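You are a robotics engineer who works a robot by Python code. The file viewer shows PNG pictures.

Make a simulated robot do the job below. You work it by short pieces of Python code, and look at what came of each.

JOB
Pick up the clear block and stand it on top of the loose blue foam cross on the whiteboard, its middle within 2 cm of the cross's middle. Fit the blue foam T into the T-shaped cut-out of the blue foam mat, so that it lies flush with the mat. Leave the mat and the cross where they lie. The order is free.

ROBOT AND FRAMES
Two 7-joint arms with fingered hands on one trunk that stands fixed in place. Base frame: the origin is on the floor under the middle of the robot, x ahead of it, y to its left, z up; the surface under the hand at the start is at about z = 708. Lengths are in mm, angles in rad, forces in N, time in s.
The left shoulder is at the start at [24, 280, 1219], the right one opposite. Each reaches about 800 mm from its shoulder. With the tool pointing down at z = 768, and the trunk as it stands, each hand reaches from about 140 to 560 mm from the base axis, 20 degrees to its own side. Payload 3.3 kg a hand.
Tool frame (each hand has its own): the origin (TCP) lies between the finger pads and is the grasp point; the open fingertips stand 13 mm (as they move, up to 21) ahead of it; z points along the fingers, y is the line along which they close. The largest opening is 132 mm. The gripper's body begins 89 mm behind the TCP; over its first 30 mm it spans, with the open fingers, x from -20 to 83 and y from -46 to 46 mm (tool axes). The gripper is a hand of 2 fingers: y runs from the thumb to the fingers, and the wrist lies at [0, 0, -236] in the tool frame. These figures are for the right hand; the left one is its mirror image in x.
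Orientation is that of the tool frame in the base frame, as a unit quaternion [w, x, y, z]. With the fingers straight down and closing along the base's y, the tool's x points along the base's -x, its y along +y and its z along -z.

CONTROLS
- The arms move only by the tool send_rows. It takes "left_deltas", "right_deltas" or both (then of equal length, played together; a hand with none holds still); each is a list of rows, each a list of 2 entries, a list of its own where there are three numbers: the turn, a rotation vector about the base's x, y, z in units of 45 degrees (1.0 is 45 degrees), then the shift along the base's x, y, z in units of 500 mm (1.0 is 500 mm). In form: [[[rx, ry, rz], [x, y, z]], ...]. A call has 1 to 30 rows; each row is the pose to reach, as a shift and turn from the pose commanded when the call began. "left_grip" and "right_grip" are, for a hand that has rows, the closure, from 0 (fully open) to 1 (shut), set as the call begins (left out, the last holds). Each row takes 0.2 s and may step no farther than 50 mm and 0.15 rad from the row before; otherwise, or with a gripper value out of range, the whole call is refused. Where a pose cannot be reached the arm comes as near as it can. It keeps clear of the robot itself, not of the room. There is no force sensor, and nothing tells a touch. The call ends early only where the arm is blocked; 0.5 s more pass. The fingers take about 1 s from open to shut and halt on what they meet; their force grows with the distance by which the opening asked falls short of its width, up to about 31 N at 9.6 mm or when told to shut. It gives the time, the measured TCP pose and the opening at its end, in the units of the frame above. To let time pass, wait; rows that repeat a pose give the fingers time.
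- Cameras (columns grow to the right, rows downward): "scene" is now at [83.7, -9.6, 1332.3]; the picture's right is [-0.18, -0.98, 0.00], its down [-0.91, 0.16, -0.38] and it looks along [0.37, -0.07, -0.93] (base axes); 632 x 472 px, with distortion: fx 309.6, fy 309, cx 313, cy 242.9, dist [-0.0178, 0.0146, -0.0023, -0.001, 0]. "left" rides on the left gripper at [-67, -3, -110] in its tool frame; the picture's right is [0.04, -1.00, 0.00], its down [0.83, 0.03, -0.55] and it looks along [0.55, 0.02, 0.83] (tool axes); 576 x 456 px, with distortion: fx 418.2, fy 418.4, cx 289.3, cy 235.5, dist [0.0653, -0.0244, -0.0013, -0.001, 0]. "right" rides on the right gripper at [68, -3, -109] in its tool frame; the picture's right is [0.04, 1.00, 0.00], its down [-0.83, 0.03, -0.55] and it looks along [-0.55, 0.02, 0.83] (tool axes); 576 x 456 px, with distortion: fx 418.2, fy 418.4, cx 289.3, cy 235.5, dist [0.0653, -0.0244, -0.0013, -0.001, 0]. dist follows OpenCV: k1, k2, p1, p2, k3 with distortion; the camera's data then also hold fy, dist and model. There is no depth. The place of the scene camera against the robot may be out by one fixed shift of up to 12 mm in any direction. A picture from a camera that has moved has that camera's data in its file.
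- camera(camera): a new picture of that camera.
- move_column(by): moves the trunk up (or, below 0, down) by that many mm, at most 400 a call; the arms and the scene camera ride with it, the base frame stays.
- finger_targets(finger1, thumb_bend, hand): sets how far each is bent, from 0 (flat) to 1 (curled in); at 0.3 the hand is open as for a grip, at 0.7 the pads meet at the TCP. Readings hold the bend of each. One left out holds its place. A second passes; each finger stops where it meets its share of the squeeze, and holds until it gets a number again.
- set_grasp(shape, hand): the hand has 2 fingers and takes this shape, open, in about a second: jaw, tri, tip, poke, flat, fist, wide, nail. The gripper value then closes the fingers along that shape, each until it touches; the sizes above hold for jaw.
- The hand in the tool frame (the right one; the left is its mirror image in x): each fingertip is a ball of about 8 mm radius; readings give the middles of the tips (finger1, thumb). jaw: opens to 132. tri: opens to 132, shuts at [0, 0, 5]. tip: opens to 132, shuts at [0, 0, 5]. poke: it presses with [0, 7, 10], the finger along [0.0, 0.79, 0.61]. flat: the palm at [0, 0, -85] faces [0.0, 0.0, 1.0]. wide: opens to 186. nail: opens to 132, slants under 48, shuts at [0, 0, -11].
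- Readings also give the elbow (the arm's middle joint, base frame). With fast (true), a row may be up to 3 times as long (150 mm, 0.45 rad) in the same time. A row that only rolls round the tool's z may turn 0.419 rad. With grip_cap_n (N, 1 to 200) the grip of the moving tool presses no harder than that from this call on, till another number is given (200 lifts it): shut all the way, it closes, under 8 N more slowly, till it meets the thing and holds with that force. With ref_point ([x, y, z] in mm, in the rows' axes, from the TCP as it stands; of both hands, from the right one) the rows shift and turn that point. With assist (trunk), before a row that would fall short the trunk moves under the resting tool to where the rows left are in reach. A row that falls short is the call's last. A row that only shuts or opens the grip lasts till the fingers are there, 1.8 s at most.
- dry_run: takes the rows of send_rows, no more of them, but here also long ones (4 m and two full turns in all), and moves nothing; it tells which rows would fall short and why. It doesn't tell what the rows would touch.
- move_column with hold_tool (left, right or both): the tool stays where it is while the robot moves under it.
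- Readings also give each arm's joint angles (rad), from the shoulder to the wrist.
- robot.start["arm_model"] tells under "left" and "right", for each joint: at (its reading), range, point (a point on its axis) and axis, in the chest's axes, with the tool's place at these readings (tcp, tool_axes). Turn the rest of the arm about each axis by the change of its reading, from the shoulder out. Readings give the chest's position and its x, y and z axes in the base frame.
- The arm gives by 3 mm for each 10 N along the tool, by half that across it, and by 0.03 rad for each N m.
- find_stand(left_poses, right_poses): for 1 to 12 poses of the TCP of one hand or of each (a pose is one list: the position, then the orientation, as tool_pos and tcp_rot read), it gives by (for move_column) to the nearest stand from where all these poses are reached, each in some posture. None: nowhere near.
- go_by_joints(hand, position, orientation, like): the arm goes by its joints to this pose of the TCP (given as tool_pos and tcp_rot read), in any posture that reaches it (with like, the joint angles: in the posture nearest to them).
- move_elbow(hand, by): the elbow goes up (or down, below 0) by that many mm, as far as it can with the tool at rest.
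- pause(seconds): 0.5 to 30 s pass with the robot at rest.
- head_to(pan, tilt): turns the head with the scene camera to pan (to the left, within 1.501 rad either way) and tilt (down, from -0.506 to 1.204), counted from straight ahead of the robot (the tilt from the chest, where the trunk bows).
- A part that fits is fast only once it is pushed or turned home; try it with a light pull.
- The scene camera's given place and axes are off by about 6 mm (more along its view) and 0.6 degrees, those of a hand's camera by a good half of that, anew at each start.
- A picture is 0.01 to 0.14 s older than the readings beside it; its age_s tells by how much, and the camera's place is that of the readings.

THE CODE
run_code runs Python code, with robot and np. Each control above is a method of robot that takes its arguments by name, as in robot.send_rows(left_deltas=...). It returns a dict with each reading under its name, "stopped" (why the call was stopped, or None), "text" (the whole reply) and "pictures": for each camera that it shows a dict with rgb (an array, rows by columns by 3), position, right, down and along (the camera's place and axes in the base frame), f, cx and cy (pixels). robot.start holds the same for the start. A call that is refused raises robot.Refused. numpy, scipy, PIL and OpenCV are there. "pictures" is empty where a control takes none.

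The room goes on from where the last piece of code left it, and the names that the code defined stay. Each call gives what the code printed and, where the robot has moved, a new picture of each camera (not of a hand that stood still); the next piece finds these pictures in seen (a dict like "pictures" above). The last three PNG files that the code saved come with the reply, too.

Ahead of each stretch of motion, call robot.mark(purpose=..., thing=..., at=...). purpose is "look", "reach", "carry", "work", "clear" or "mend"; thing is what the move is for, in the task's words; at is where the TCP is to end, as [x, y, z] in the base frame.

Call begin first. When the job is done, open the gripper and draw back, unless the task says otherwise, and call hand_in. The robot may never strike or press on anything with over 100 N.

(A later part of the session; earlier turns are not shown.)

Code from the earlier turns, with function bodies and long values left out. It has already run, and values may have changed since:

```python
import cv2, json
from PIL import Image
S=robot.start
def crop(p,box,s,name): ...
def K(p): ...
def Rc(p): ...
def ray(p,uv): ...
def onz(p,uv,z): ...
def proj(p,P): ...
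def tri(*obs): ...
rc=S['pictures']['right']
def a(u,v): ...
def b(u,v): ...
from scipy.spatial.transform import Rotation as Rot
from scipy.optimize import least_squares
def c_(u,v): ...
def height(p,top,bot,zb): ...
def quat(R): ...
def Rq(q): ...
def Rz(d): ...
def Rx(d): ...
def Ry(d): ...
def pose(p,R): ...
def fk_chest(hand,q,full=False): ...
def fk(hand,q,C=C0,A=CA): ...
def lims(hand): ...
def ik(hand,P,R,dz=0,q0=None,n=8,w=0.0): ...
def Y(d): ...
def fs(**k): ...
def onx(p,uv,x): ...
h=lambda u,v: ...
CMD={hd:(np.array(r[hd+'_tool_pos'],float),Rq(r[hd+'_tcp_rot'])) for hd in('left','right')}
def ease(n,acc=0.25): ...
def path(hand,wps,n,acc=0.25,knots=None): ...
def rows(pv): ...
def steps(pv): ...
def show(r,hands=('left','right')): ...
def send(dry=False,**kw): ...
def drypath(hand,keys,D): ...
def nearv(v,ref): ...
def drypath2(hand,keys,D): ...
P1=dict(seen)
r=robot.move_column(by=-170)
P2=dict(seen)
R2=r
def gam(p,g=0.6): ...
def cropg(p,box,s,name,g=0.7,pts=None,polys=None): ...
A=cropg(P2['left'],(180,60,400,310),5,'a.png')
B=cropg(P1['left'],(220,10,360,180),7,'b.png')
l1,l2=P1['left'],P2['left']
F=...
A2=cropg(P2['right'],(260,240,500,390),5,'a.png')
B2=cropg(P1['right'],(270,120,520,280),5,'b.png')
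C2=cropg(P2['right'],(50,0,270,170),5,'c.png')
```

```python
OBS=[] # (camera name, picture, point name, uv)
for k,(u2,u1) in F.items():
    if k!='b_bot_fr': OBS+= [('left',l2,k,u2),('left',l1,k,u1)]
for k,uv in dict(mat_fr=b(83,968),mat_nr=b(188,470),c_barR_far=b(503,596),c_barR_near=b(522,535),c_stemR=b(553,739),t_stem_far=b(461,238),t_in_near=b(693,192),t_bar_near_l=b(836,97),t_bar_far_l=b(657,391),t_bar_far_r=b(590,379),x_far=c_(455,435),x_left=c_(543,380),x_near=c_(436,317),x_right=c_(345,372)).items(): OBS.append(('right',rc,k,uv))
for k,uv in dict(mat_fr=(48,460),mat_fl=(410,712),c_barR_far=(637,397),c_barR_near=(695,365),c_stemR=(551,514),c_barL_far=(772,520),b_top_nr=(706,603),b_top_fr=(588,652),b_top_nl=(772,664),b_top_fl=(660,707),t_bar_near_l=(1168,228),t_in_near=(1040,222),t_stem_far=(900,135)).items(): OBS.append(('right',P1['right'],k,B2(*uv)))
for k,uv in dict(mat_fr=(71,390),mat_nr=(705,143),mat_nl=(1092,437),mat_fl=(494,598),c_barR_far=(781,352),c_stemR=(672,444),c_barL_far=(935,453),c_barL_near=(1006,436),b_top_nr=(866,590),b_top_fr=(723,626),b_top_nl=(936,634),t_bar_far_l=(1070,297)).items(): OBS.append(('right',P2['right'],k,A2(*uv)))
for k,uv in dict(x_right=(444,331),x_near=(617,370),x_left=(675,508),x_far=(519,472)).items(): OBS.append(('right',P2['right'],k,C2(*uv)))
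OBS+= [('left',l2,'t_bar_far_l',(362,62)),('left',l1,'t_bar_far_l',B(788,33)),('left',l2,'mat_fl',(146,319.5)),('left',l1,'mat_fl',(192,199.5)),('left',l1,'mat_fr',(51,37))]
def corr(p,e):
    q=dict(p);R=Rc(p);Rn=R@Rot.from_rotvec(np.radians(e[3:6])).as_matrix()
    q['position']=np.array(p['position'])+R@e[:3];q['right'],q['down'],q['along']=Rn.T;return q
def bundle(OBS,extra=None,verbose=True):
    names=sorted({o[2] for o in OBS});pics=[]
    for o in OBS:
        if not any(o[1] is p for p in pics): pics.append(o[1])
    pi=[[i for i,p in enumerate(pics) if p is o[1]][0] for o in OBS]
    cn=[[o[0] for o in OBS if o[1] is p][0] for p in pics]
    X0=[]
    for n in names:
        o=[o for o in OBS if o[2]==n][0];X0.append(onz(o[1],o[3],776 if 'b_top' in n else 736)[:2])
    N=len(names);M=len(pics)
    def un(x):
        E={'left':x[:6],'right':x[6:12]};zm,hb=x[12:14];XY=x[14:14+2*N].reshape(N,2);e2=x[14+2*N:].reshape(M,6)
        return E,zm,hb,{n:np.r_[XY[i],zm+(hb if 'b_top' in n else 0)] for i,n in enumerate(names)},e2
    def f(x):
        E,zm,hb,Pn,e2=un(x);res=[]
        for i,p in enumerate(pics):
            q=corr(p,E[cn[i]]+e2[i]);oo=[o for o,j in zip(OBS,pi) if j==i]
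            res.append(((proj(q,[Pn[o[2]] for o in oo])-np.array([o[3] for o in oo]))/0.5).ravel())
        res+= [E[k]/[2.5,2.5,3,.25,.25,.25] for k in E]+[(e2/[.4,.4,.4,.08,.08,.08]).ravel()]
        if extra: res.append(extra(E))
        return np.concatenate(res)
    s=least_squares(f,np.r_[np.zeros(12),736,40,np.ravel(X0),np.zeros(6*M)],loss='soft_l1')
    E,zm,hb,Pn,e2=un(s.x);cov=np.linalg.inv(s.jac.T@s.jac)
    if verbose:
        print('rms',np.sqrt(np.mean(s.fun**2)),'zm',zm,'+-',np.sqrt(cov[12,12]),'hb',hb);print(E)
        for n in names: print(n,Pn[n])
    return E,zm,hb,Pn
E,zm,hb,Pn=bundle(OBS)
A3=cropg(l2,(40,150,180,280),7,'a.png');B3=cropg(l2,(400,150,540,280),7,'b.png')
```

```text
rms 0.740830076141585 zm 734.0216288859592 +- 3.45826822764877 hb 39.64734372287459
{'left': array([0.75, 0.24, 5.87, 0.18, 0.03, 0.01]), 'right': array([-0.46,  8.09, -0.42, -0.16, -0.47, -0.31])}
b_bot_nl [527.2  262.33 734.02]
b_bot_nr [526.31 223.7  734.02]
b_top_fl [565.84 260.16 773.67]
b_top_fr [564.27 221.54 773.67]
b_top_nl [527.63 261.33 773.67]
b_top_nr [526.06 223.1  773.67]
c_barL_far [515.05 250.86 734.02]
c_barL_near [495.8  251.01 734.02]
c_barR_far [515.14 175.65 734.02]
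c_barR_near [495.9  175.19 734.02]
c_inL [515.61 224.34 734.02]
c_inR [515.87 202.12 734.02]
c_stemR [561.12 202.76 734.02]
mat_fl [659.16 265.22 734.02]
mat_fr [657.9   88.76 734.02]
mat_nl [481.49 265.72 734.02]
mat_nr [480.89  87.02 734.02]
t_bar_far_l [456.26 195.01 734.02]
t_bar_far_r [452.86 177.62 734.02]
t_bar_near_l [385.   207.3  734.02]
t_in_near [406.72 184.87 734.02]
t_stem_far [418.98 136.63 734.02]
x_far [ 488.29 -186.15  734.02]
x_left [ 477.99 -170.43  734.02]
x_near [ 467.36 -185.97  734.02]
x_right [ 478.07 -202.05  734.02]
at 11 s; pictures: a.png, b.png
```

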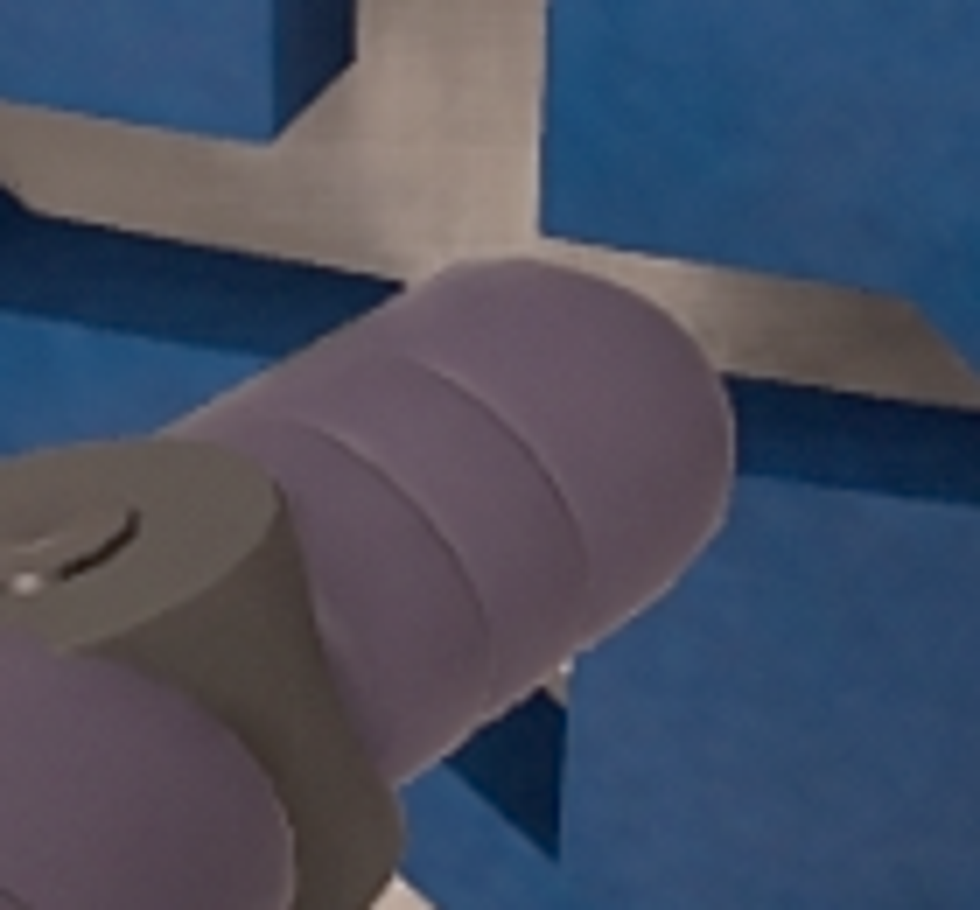

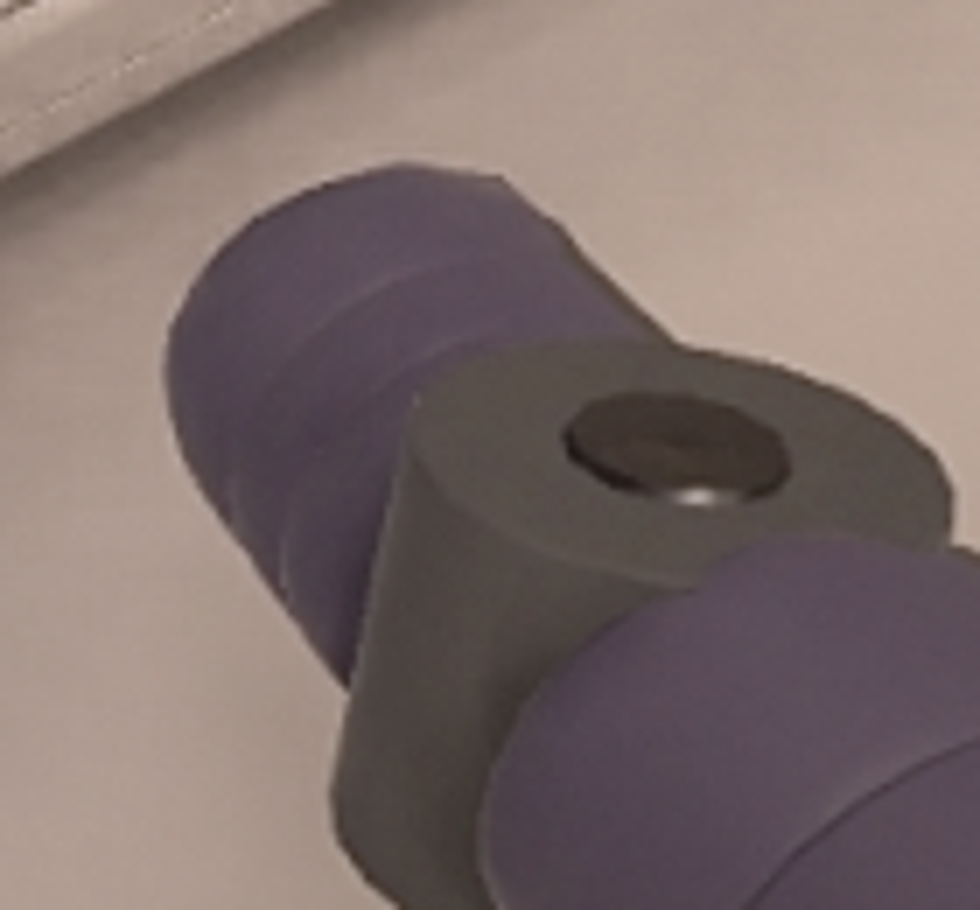

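```python
def tips_world(rd,hand):
    P=np.array(rd[hand+'_tool_pos']);R=Rq(rd[hand+'_tcp_rot']);return [P+R@np.array(t) for t in rd[hand+'_fingertips']]
def ball(p,c,rad=8.5):
    d=c-p['position'];d/=np.linalg.norm(d);u=np.cross(d,[.3,.2,1]);u/=np.linalg.norm(u);v=np.cross(d,u)
    t=np.linspace(0,2*np.pi,40);return proj(p,c+rad*(np.outer(np.cos(t),u)+np.outer(np.sin(t),v)))
def strip(items,name):
    ims=[]
    for p,rd,hand in items:
        row=[]
        for c in sorted(tips_world(rd,hand),key=lambda c:proj(p,c)[0,0]):
            u,v=proj(p,c)[0].round().astype(int);cropg(p,(u-50,v-50,u+50,v+50),5,'t.png',polys=[ball(p,c)]);row.append(np.array(Image.open('t.png')));print(hand,(u-50,v-50))
        ims.append(np.hstack(row))
    Image.fromarray(np.vstack(ims)).save(name)
strip([(S['pictures']['left'],S,'left'),(l2,R2,'left')],'a.png')
strip([(rc,S,'right'),(P2['right'],R2,'right')],'b.png')
import os;os.remove('t.png')
```

```text
left (np.int64(0), np.int64(175))
left (np.int64(482), np.int64(156))
left (np.int64(81), np.int64(165))
left (np.int64(397), np.int64(154))
right (np.int64(-5), np.int64(158))
right (np.int64(464), np.int64(178))
right (np.int64(74), np.int64(158))
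right (np.int64(397), np.int64(169))
at 11 s; pictures: a.png, b.png
```

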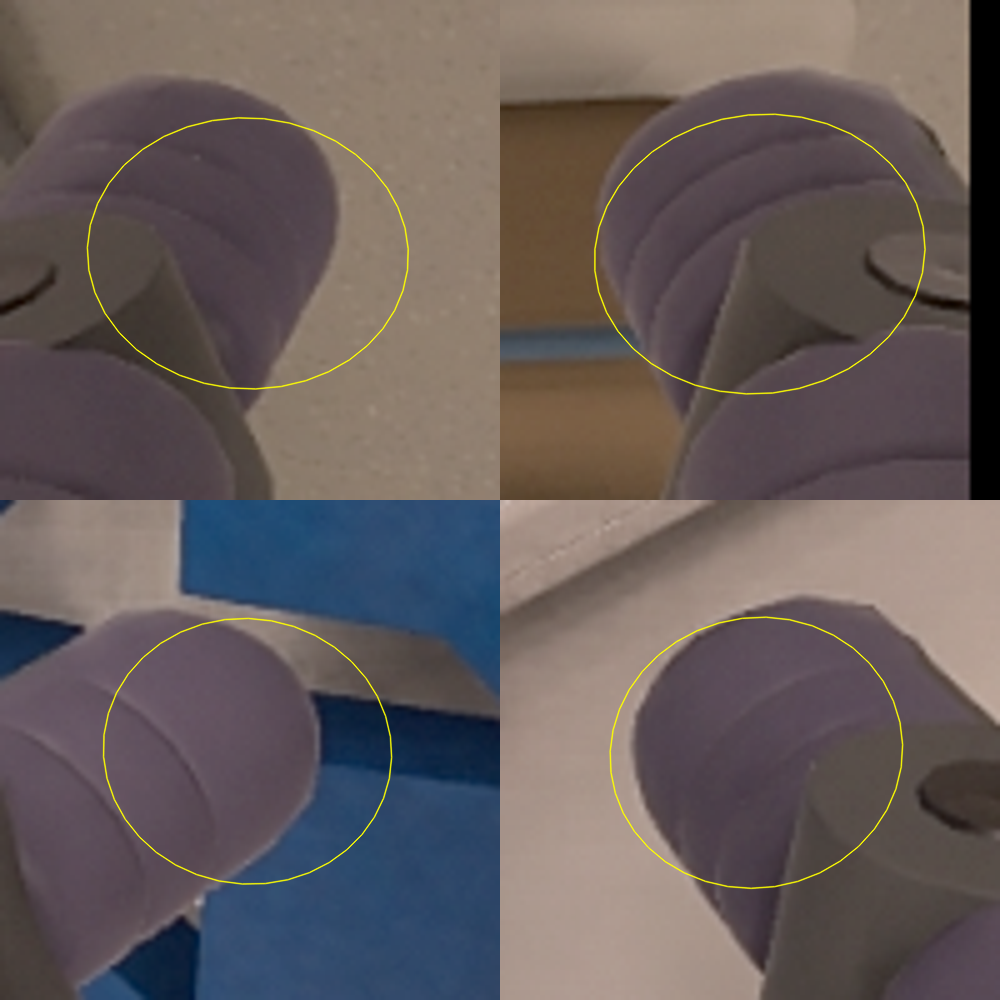

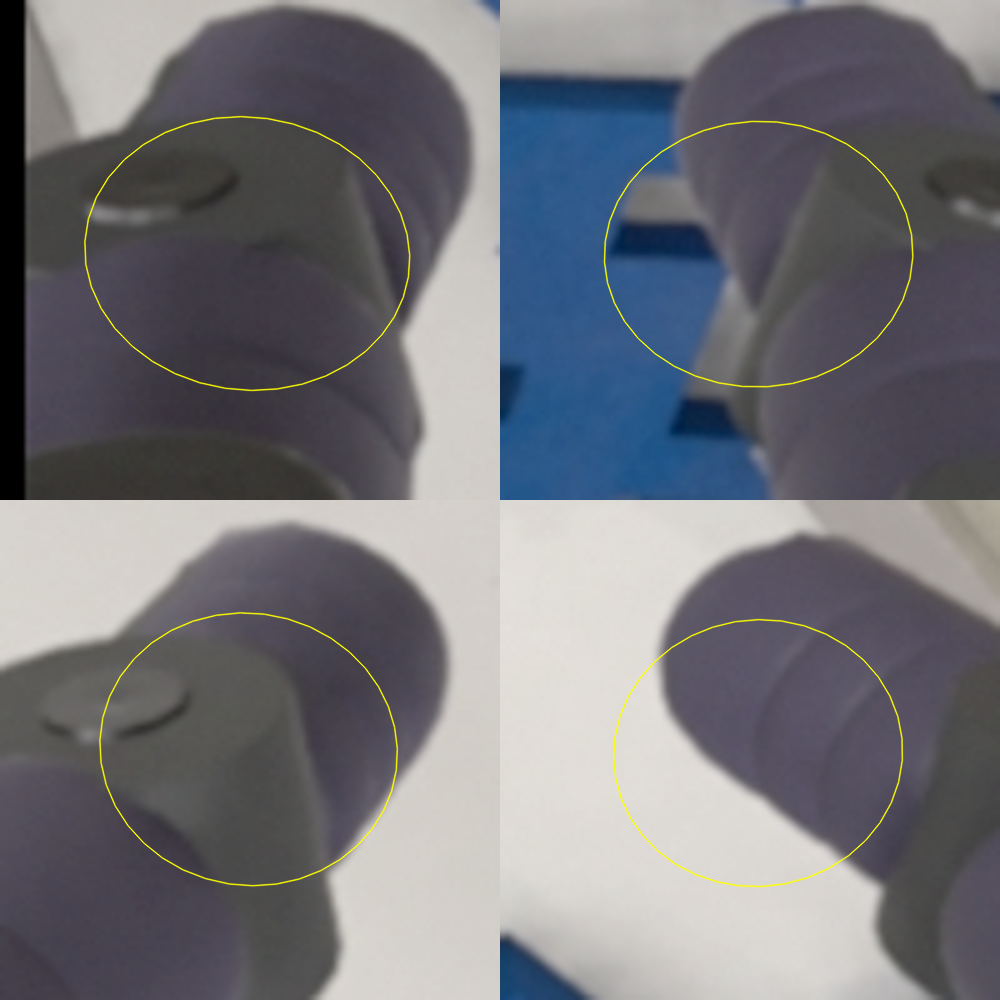

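```python
def tipcon(E):
    res=[]
    for hd,p,rd,sh,al in(('left',l2,R2,(-5.5,-1),6.3),('right',P2['right'],R2,(11.5,-18),-0.5)):
        c=np.array(rd[hd+'_tool_pos'])+Rq(rd[hd+'_tcp_rot'])@[0,0,5]
        res+=list((proj(corr(p,E[hd]),c)[0]-proj(p,c)[0]-sh)/2.5)+[(E[hd][2]-al)/1.5]
    return np.array(res)
E,zm,hb,Pn=bundle(OBS,tipcon)
bt=np.array([Pn['b_top_'+k] for k in('nr','fr','fl','nl')]);bc=bt.mean(0);d=bt[1]-bt[0]+bt[2]-bt[3];d2=bt[3]-bt[0]+bt[2]-bt[1]
print(bc,np.degrees(np.arctan2(d[1],d[0])),np.degrees(np.arctan2(d2[1],d2[0]))-90)
```

```text
rms 0.7396032159450325 zm 731.9726932730468 +- 1.3489004296292837 hb 39.85333733792138
{'left': array([ 1.33,  0.13,  6.65,  0.23,  0.05, -0.07]), 'right': array([-2.08,  5.7 , -0.67, -0.27, -0.33, -0.35])}
b_bot_nl [527.01 263.16 731.97]
b_bot_nr [526.18 224.38 731.97]
b_top_fl [565.81 261.07 771.83]
b_top_fr [564.31 222.29 771.83]
b_top_nl [527.43 262.19 771.83]
b_top_nr [525.93 223.81 771.83]
c_barL_far [514.82 251.65 731.97]
c_barL_near [495.49 251.76 731.97]
c_barR_far [515.05 176.1  731.97]
c_barR_near [495.71 175.61 731.97]
c_inL [515.44 225.01 731.97]
c_inR [515.74 202.69 731.97]
c_stemR [561.21 203.41 731.97]
mat_fl [659.54 266.27 731.97]
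mat_fr [658.52  89.1  731.97]
mat_nl [481.1  266.51 731.97]
mat_nr [480.72  86.79 731.97]
t_bar_far_l [455.85 195.45 731.97]
t_bar_far_r [452.39 177.83 731.97]
t_bar_near_l [384.18 207.47 731.97]
t_in_near [406.06 184.98 731.97]
t_stem_far [418.41 136.51 731.97]
x_far [ 488.44 -187.5   731.97]
x_left [ 478.09 -171.77  731.97]
x_near [ 467.46 -187.36  731.97]
x_right [ 478.2  -203.45  731.97]
[545.87 242.34 771.83] -1.9770205335813602 -2.2228402326858685
at 11 s; pictures: none, as the robot has not moved
```

```python
RB=Y(268)
pl=path('left',[((545,241,800),RB),((546,242.5,758),RB)],12,knots=[0,0.62,1])
rr=send(dry=True,left=pl)
if not rr['text'].startswith('every row'):
    RB=Ry(-4)@Y(268)
    pl=path('left',[((543,241,800),RB),((545.7,242.5,758),RB)],12,knots=[0,0.62,1])
    rr=send(dry=True,left=pl)
if rr['text'].startswith('every row'):
    robot.mark(purpose='reach',thing='clear block',at=[546,242.5,758])
    r=send(left=pl)
```

```text
[(np.float64(16.1), np.float64(0.114))]
every row is in reach
left fingertips at the last pose, as now bent (base frame): [[595.0, 239.0, 753.0], [494.0, 243.0, 753.0]]
t 13.7 stopped None
left [544.2, 241.4, 758.5] err [-1.8 -1.1  0.5] rot err deg [ 0.16 -0.    0.06] w 82.7 
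   elbow [326.2, 280.0, 1086.0] q [1.866, 0.065, -2.288, 0.712, -1.236, 0.656, 2.224] tips [[-0.2, 49.7, 5.3], [-0.3, -50.9, 5.1]]
at 14 s; pictures: scene, left
```

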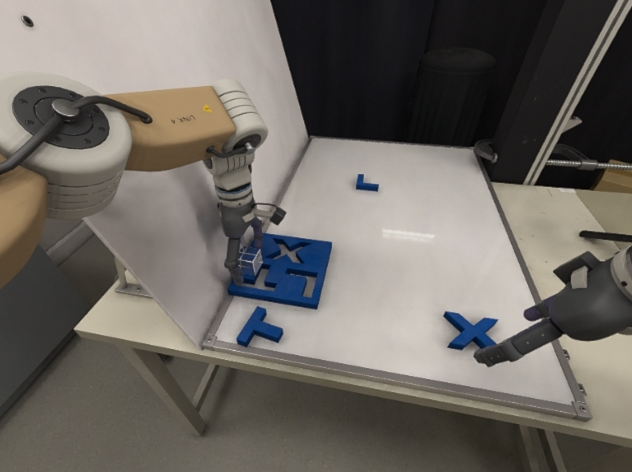

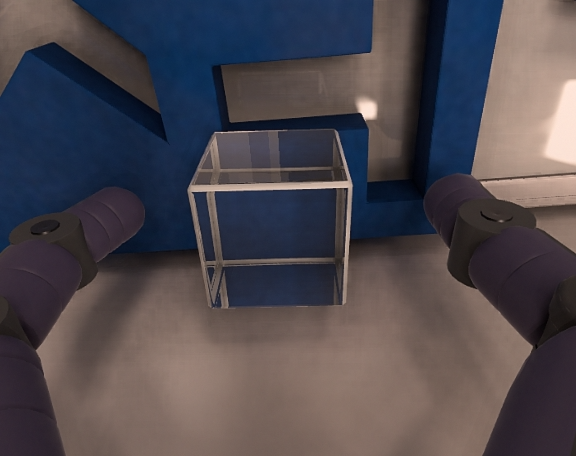

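```python
P3=dict(seen);R3=r;l3=seen['left']
q=corr(l3,E['left'])
cut=[Pn[k] for k in('c_barR_near','c_barR_far','c_inR','c_stemR')]
A=cropg(l3,(170,30,490,330),4,'a.png',pts=proj(q,[Pn[k] for k in Pn if k[0] in 'bc' or k=='mat_nl']))
```

```text
at 14 s; pictures: a.png
```

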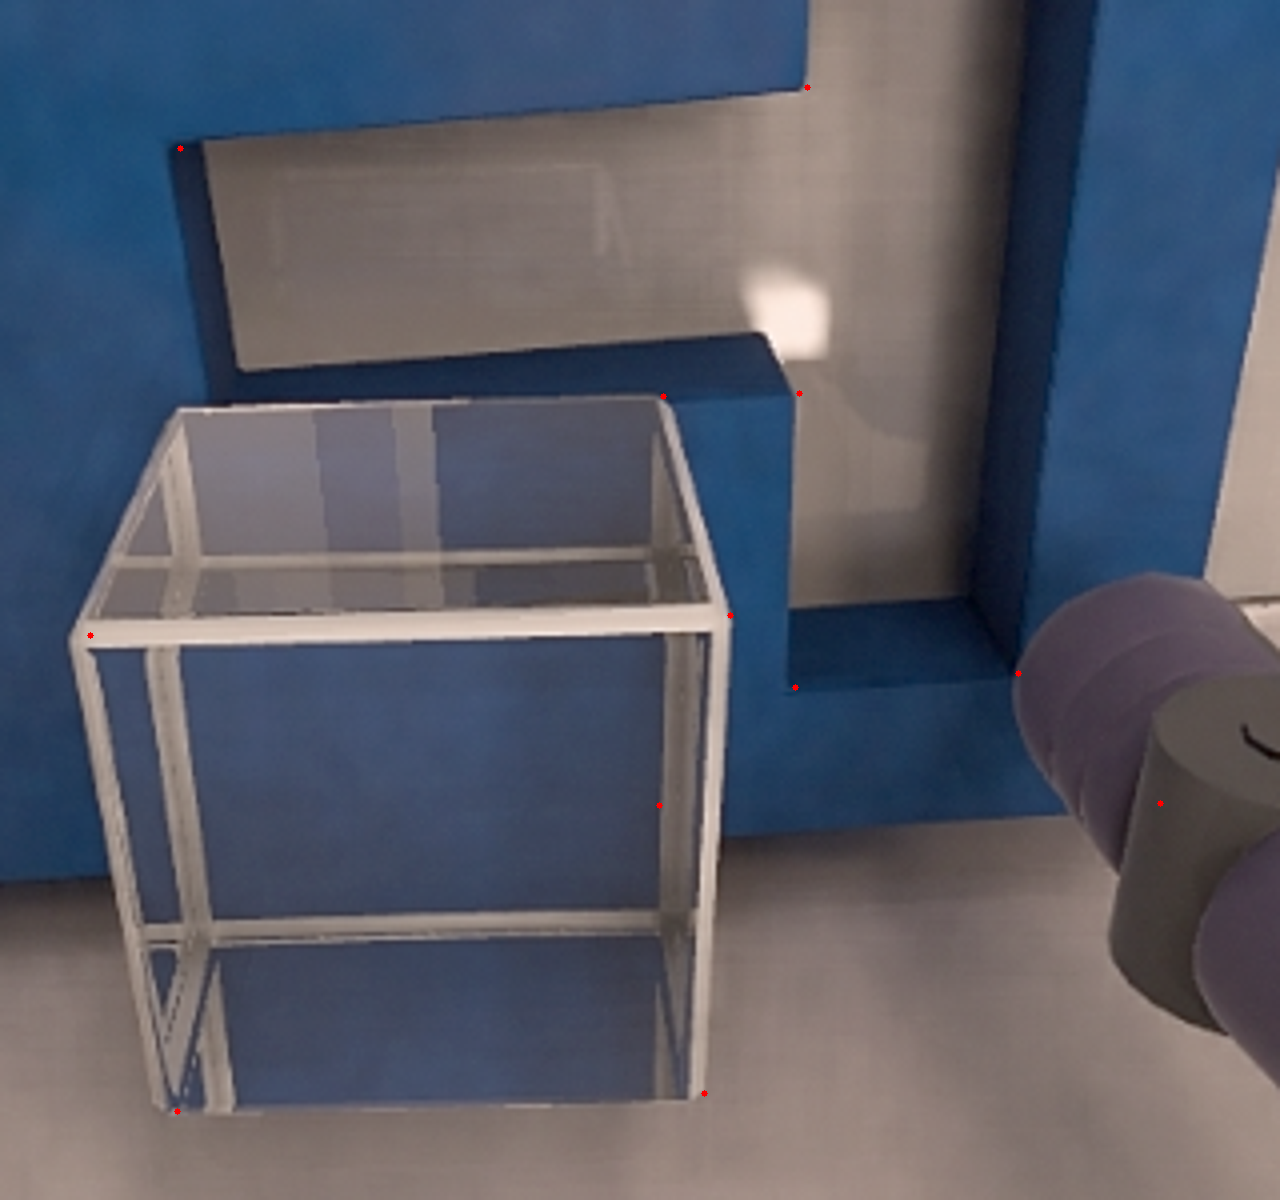

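```python
for k,uv in dict(c_stemR=(167,143),c_inR=(805,91),c_inL=(796,393),c_barL_far=(788,690),c_barL_near=(1019,674),b_top_fr=(78,636),b_top_nr=(724,617),b_top_fl=(163,1108),b_top_nl=(701,1097)).items(): OBS.append(('left',l3,k,A(*uv)))
robot.mark(purpose='reach',thing='clear block',at=[546.5,242.5,758])
pl=path('left',[((548.5,243.5,757.5),RB)],2,acc=0)
pl=(np.vstack([pl[0]]+[pl[0][-1:]]*3),np.vstack([pl[1]]+[pl[1][-1:]]*3))
r=send(left=pl,left_grip=1.0,grip_cap_n=15)
```

```text
t 15.2 stopped None
left [547.2, 242.4, 757.9] err [-1.3 -1.1  0.4] rot err deg [ 0.16 -0.    0.06] w 63.5 
   elbow [330.1, 270.9, 1080.8] q [1.857, 0.042, -2.327, 0.667, -1.225, 0.696, 2.211] tips [[-0.3, 33.3, 5.4], [-0.9, -49.2, 5.8]]
at 15 s; pictures: scene, left
```

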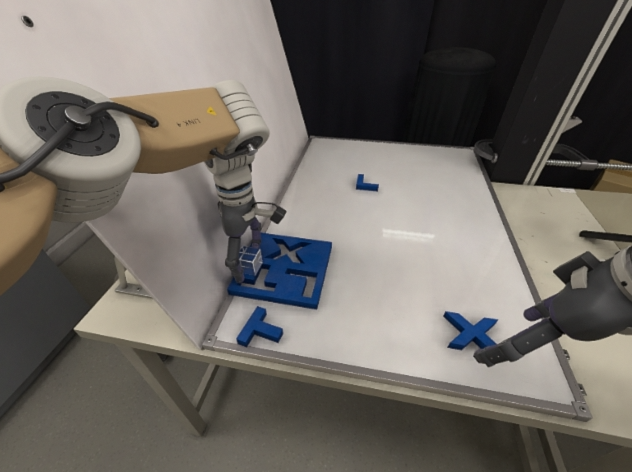

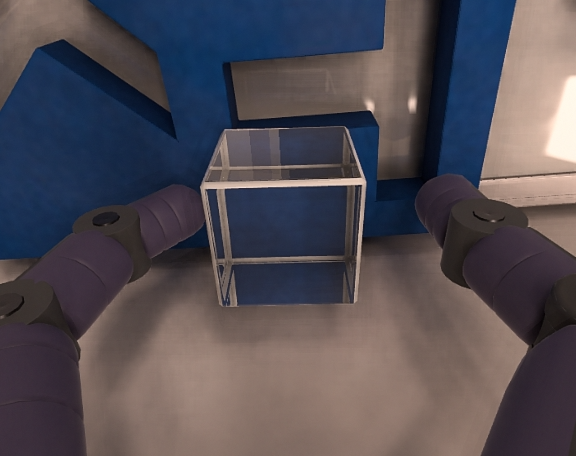

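```python
print(r['text'])
rr=robot.camera(camera='left');print(rr['text'])
cropg(rr['pictures']['left'],(0,0,576,456),2,'a.png')
cropg(seen['scene'],(190,150,330,320),7,'b.png')
```

```text
time: 15.2
left_tool_pos: [547.2, 242.4, 757.9]
left_tcp_rot: [-0.001, 0.719, 0.695, 0.001]
left_gripper_width: 63.5
left_shape: jaw
left_bend: [0.55, 0.47]
left_fingertips: [[-0.3, 33.3, 5.4], [-0.9, -49.2, 5.8]]
left_joint angles: [1.857, 0.042, -2.327, 0.667, -1.225, 0.696, 2.211]
left_elbow: [330.1, 270.9, 1080.8]
right_tool_pos: [382.7, -168.8, 865.6]
right_tcp_rot: [0.161, -0.376, 0.91, 0.066]
right_gripper_width: 83.0
right_shape: jaw
right_bend: [0.44, 0.45]
right_fingertips: [[-0.3, 51.1, 4.2], [-0.3, -51.1, 4.2]]
right_joint angles: [1.984, 0.674, -1.464, 2.227, -1.412, 0.131, 0.833]
right_elbow: [269.3, -441.1, 1125.0]
left joints allow a turn about the tool's z of: [5.411, -1.047]
trunk travel left (down, up): [-330.0, 431.0]
chest position: [24.1, -0.2, 1046.7]
chest axes: [[0.9956, 0.0, -0.0936], [0.0, 1.0, 0.0005], [0.0936, -0.0005, 0.9956]]
head pan, tilt: [0.202, 0.723]
taken
at 17 s; pictures: a.png, b.png
```

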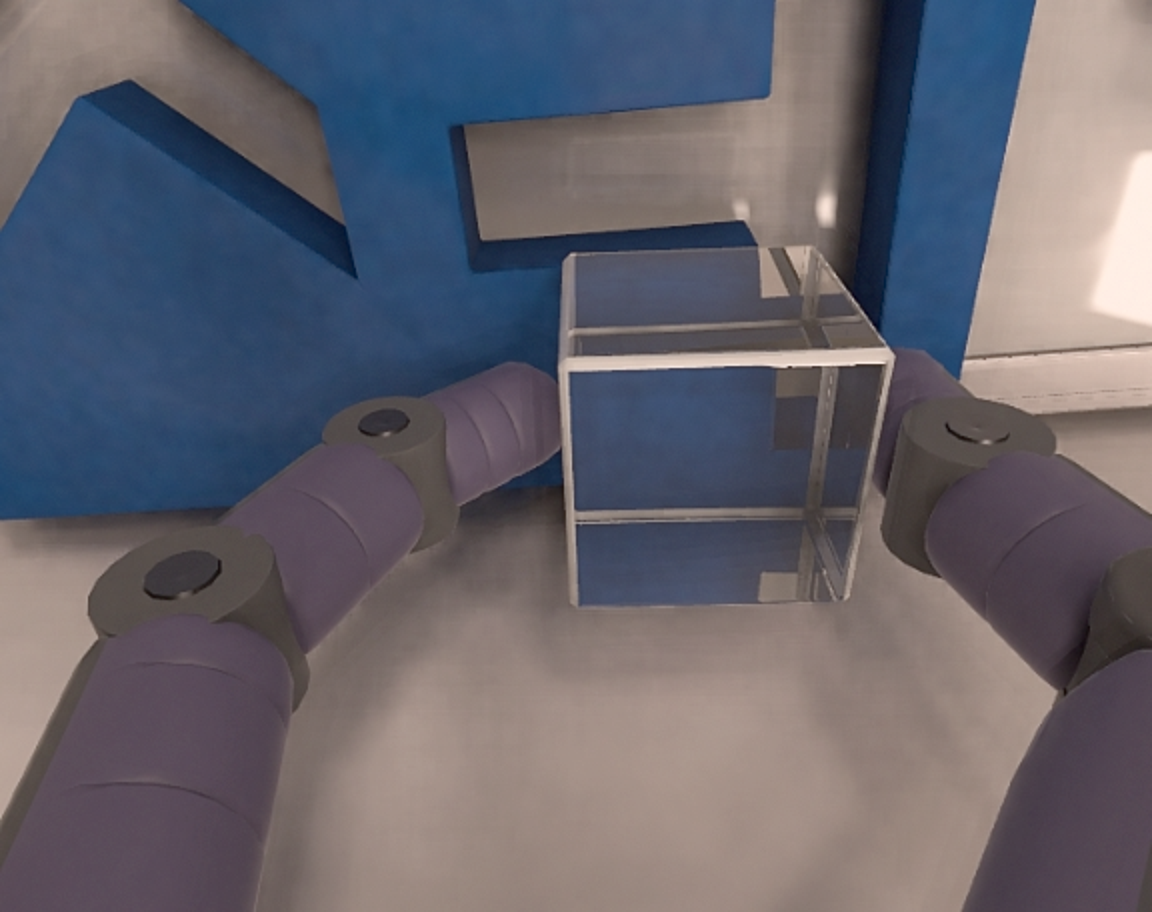

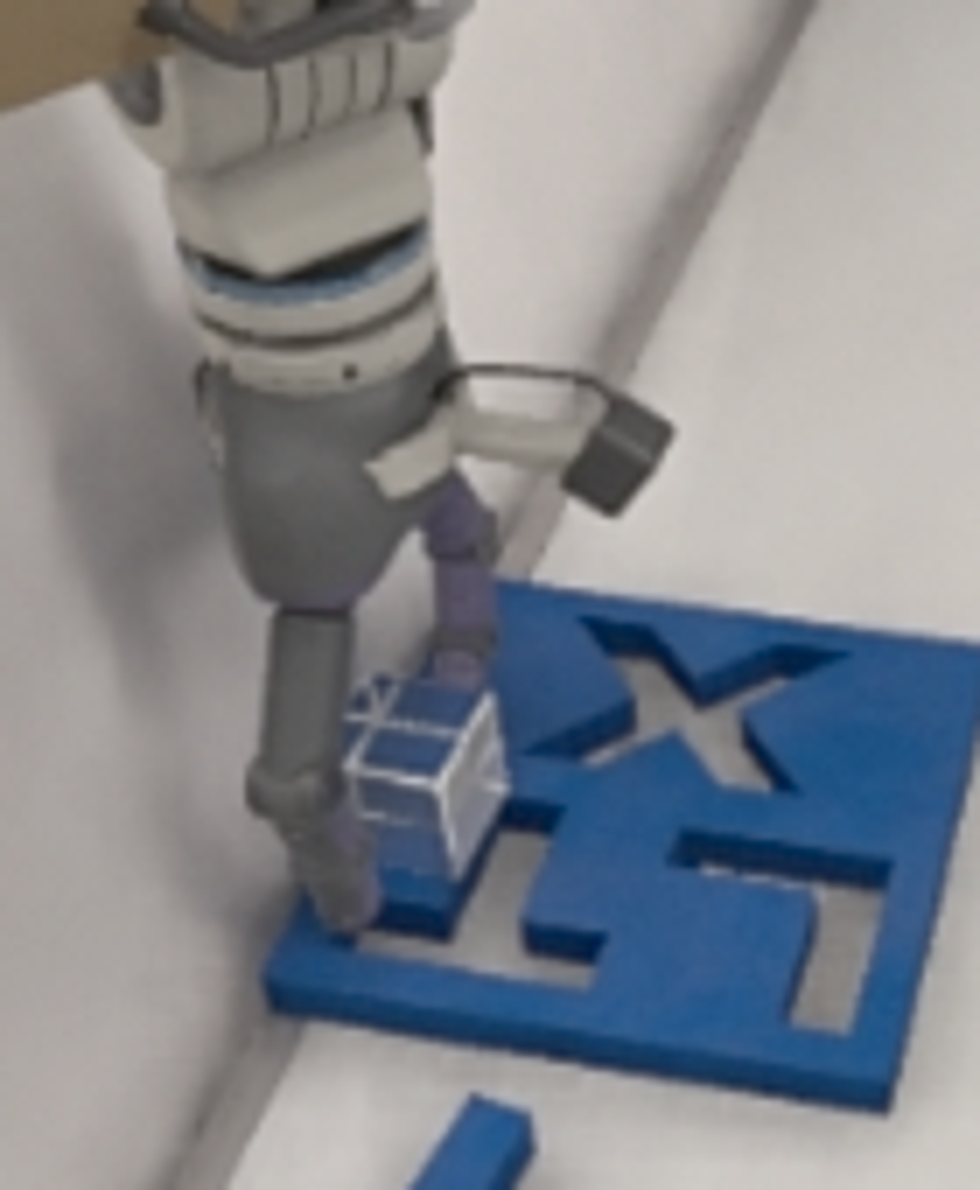

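```python
r=robot.pause(seconds=0.5);show(r,['left']);print(r['left_bend'])
l4=robot.camera(camera='left')['pictures']['left'];R4=r
A=cropg(l4,(220,90,540,330),4,'a.png',pts=proj(corr(l4,E['left']),[Pn[k] for k in Pn if k[0] in 'c' or k=='mat_nl']))
```

```text
t 17.4 stopped None
left [547.3, 242.5, 757.6] err [-1.2 -1.   0.1] rot err deg [ 0.16 -0.    0.06] w 34.6 
   elbow [330.1, 270.9, 1080.8] q [1.857, 0.042, -2.325, 0.668, -1.225, 0.696, 2.211] tips [[0.0, 5.6, 5.4], [-0.7, -43.9, 5.4]]
[0.71, 0.48]
at 17 s; pictures: scene, left, a.png
```

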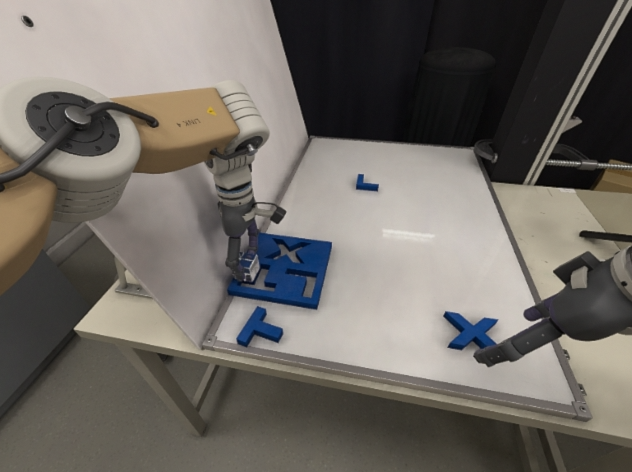

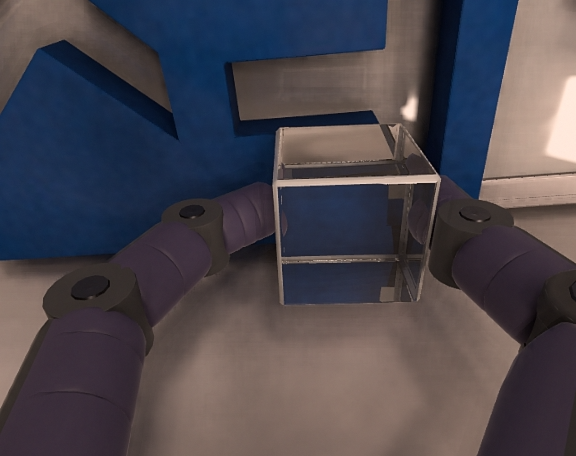

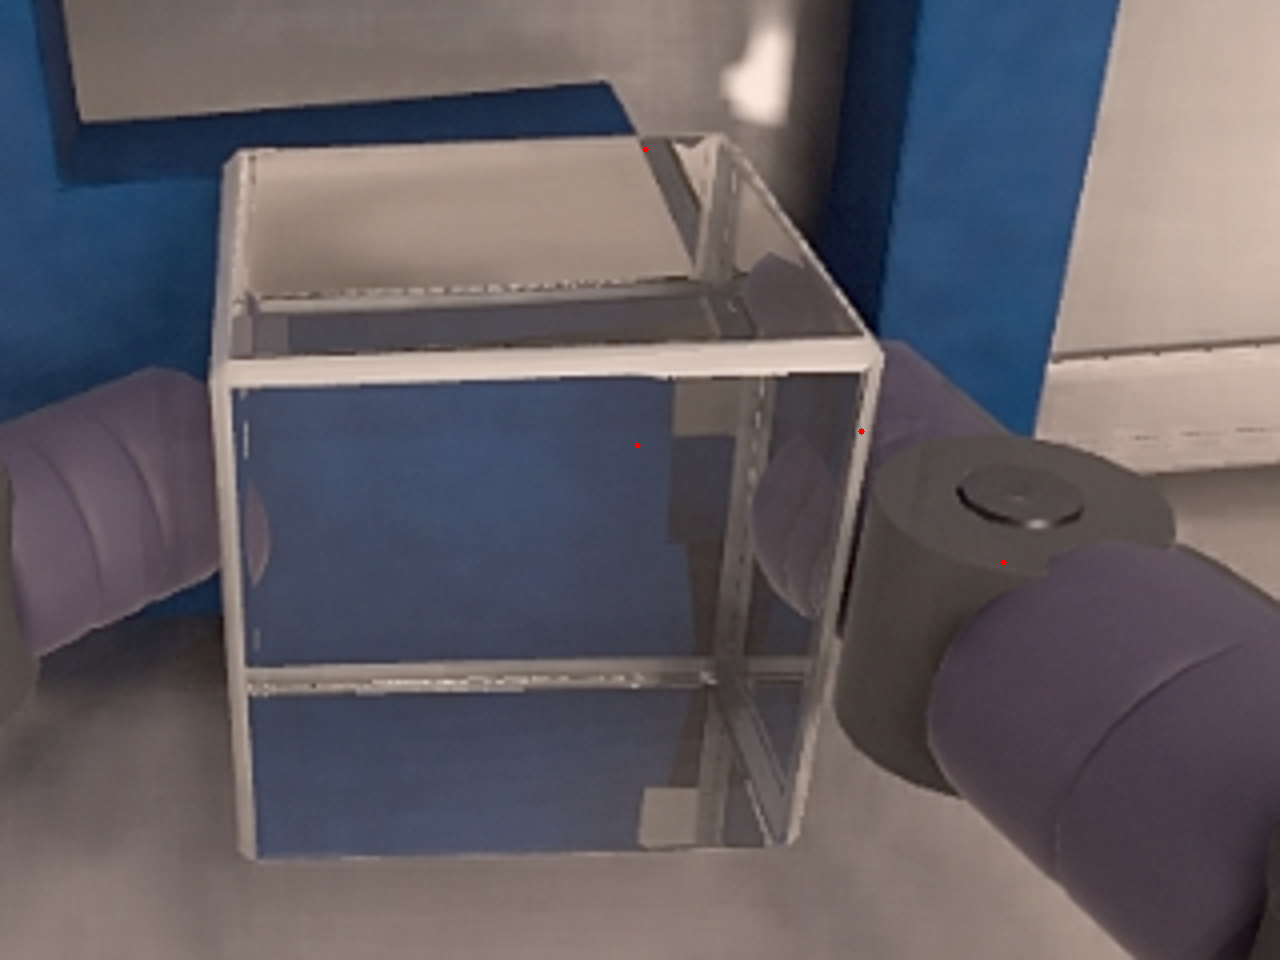

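```python
A=lambda u,v:(170+(u+.5)/4-.5,30+(v+.5)/4-.5)
E,zm,hb,Pn=bundle(OBS,tipcon,verbose=False);print(zm,hb,E)
def depth(p,top,bot,zt):
    T=onz(p,top,zt);s=least_squares(lambda h:(proj(p,T-[0,0,h[0]])[0]-bot),[10.]);return s.x[0].round(2),s.fun.round(1)
q=corr(l3,E['left'])
print(depth(q,A(796,393),A(765,333),zm),depth(q,A(1019,674),A(970,598),zm))
q=corr(P2['right'],E['right'])
print(depth(q,A2(705,143),A2(692,78),zm),depth(q,A2(71,390),A2(74,340),zm),depth(q,A2(1092,437),A2(1075,378),zm),'cross',depth(q,C2(63,319),C2(106,243),zm),depth(q,C2(1018,505),C2(1025,430),zm))
RM=Y(225)
pl=path('left',[((547,240,785),RB),((505,150,795),Y(250)),((441,38,775),Y(226)),((438,32,755),RM)],18,knots=[0,0.17,0.5,0.87,1])
rr=send(dry=True,left=pl)
if rr['text'].startswith('every row'):
    robot.mark(purpose='carry',thing='clear block, to where the right hand can reach it',at=[438,32,743])
    r=send(left=pl)
```

```text
732.3706159747662 39.75044922125287 {'left': array([ 1.66, -0.  ,  6.94,  0.21, -0.09, -0.11]), 'right': array([-2.02,  5.92, -0.59, -0.27, -0.37, -0.32])}
(np.float64(15.53), array([ 0.8, -0.3])) (np.float64(15.63), array([ 1.2, -0.7]))
(np.float64(15.48), array([ 0.6, -0.1])) (np.float64(13.47), array([-0.1, -0. ])) (np.float64(15.78), array([ 0.3, -0.1])) cross (np.float64(15.6), array([0.1, 0.1])) (np.float64(15.24), array([0.3, 0. ]))
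[(np.float64(32.0), np.float64(0.105))]
every row is in reach
left fingertips at the last pose, as now bent (base frame): [[441.0, 26.0, 750.0], [406.0, 62.0, 750.0]]
t 22.1 stopped None
left [434.7, 30.9, 754.0] err [-3.3 -1.1 -1. ] rot err deg [-0.19  0.17  0.18] w 33.7 
   elbow [311.9, 199.1, 1112.2] q [1.927, -0.202, -2.039, 1.154, -1.185, 0.449, 2.171] tips [[0.0, 5.6, 5.4], [-0.7, -43.9, 5.4]]
at 22 s; pictures: scene, left
```

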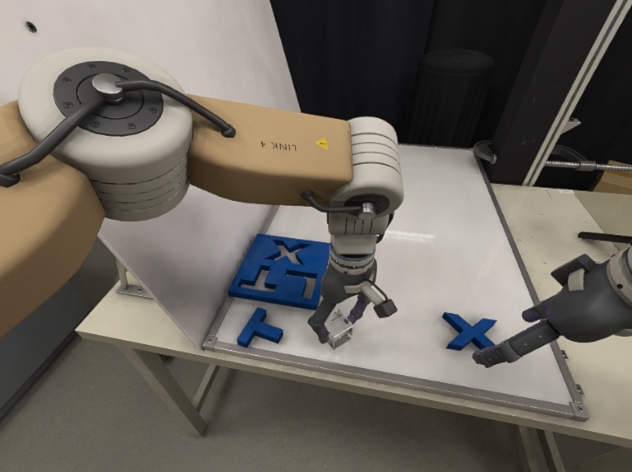

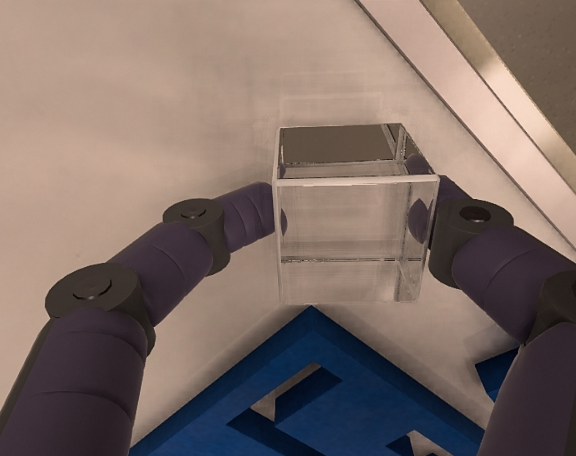

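```python
P5=dict(seen);R5=r
robot.mark(purpose='carry',thing='clear block, to where the right hand can reach it',at=[438,32,742.5])
r=send(left=path('left',[((438,32,742.5),RM)],4))
l6=robot.camera(camera='left')['pictures']['left'];R6=r
def hold(n): return (np.zeros((n,3)),np.zeros((n,3)))
robot.mark(purpose='clear',thing='clear block',at=[438,32,742.5])
r=send(left=hold(1),left_grip=0.27,grip_cap_n=200)
cropg(l6,(220,90,540,330),3,'a.png')
```

```text
t 23.2 stopped None
left [436.7, 31.0, 742.7] err [-1.3 -1.   0.2] rot err deg [-0.19  0.17  0.18] w 33.7 
   elbow [313.2, 197.8, 1105.0] q [1.897, -0.204, -2.051, 1.143, -1.171, 0.428, 2.168] tips [[0.0, 5.6, 5.4], [-0.7, -43.9, 5.4]]
t 24.7 stopped None
left [436.7, 31.0, 743.0] err [-1.3 -1.   0.5] rot err deg [-0.19  0.17  0.18] w 99.8 
   elbow [313.2, 197.8, 1105.0] q [1.897, -0.204, -2.051, 1.143, -1.171, 0.428, 2.166] tips [[-0.4, 56.5, 4.7], [0.3, -58.6, 5.3]]
at 25 s; pictures: scene, left, a.png
```

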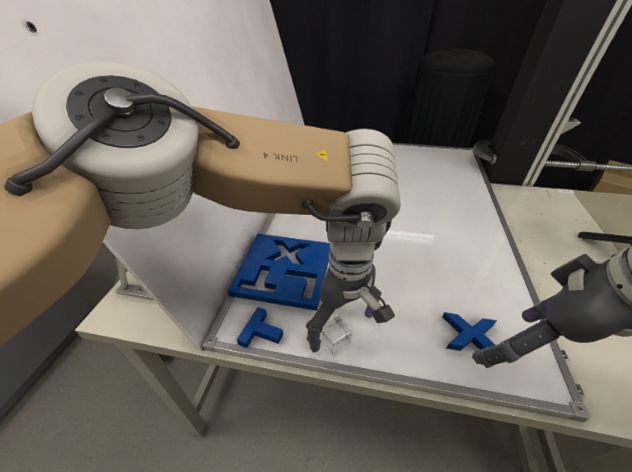

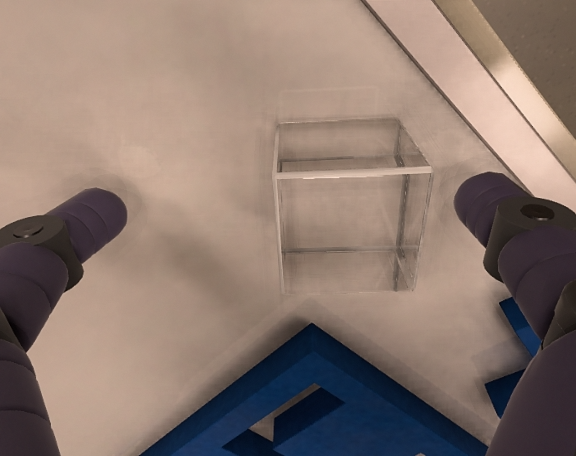

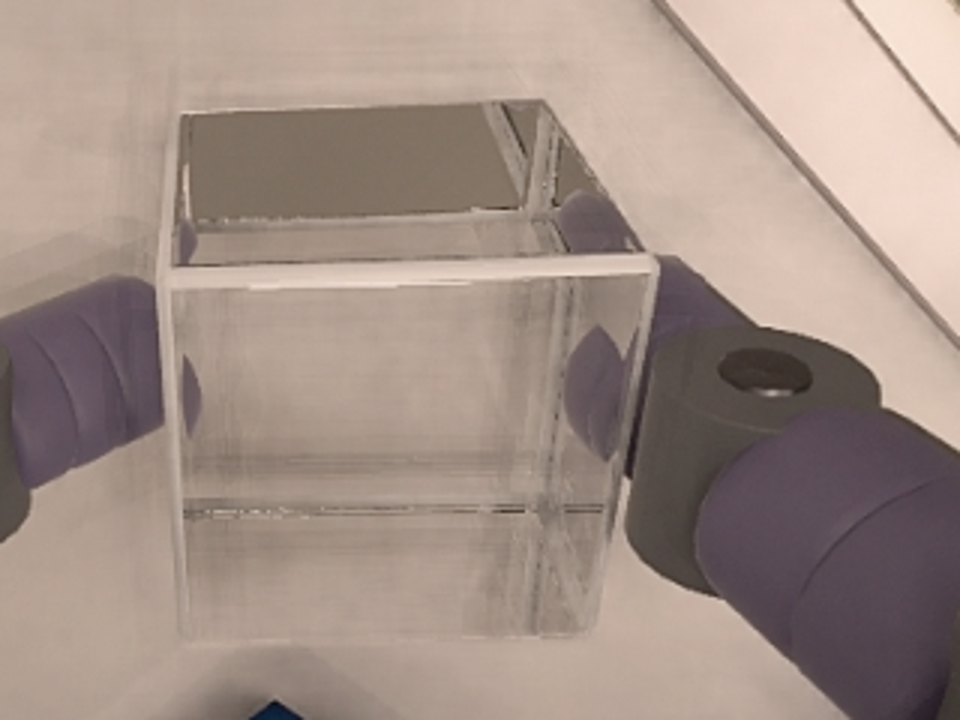

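```python
P7=dict(seen);R7=r;l7=seen['left']
A7=cropg(l7,(220,90,540,330),4,'a.png',g=1.0)
A6=cropg(l6,(220,90,540,330),4,'b.png',g=1.0)
C7=cropg(l7,(130,280,576,456),3,'c.png')
```

```text
at 25 s; pictures: a.png, b.png, c.png
```

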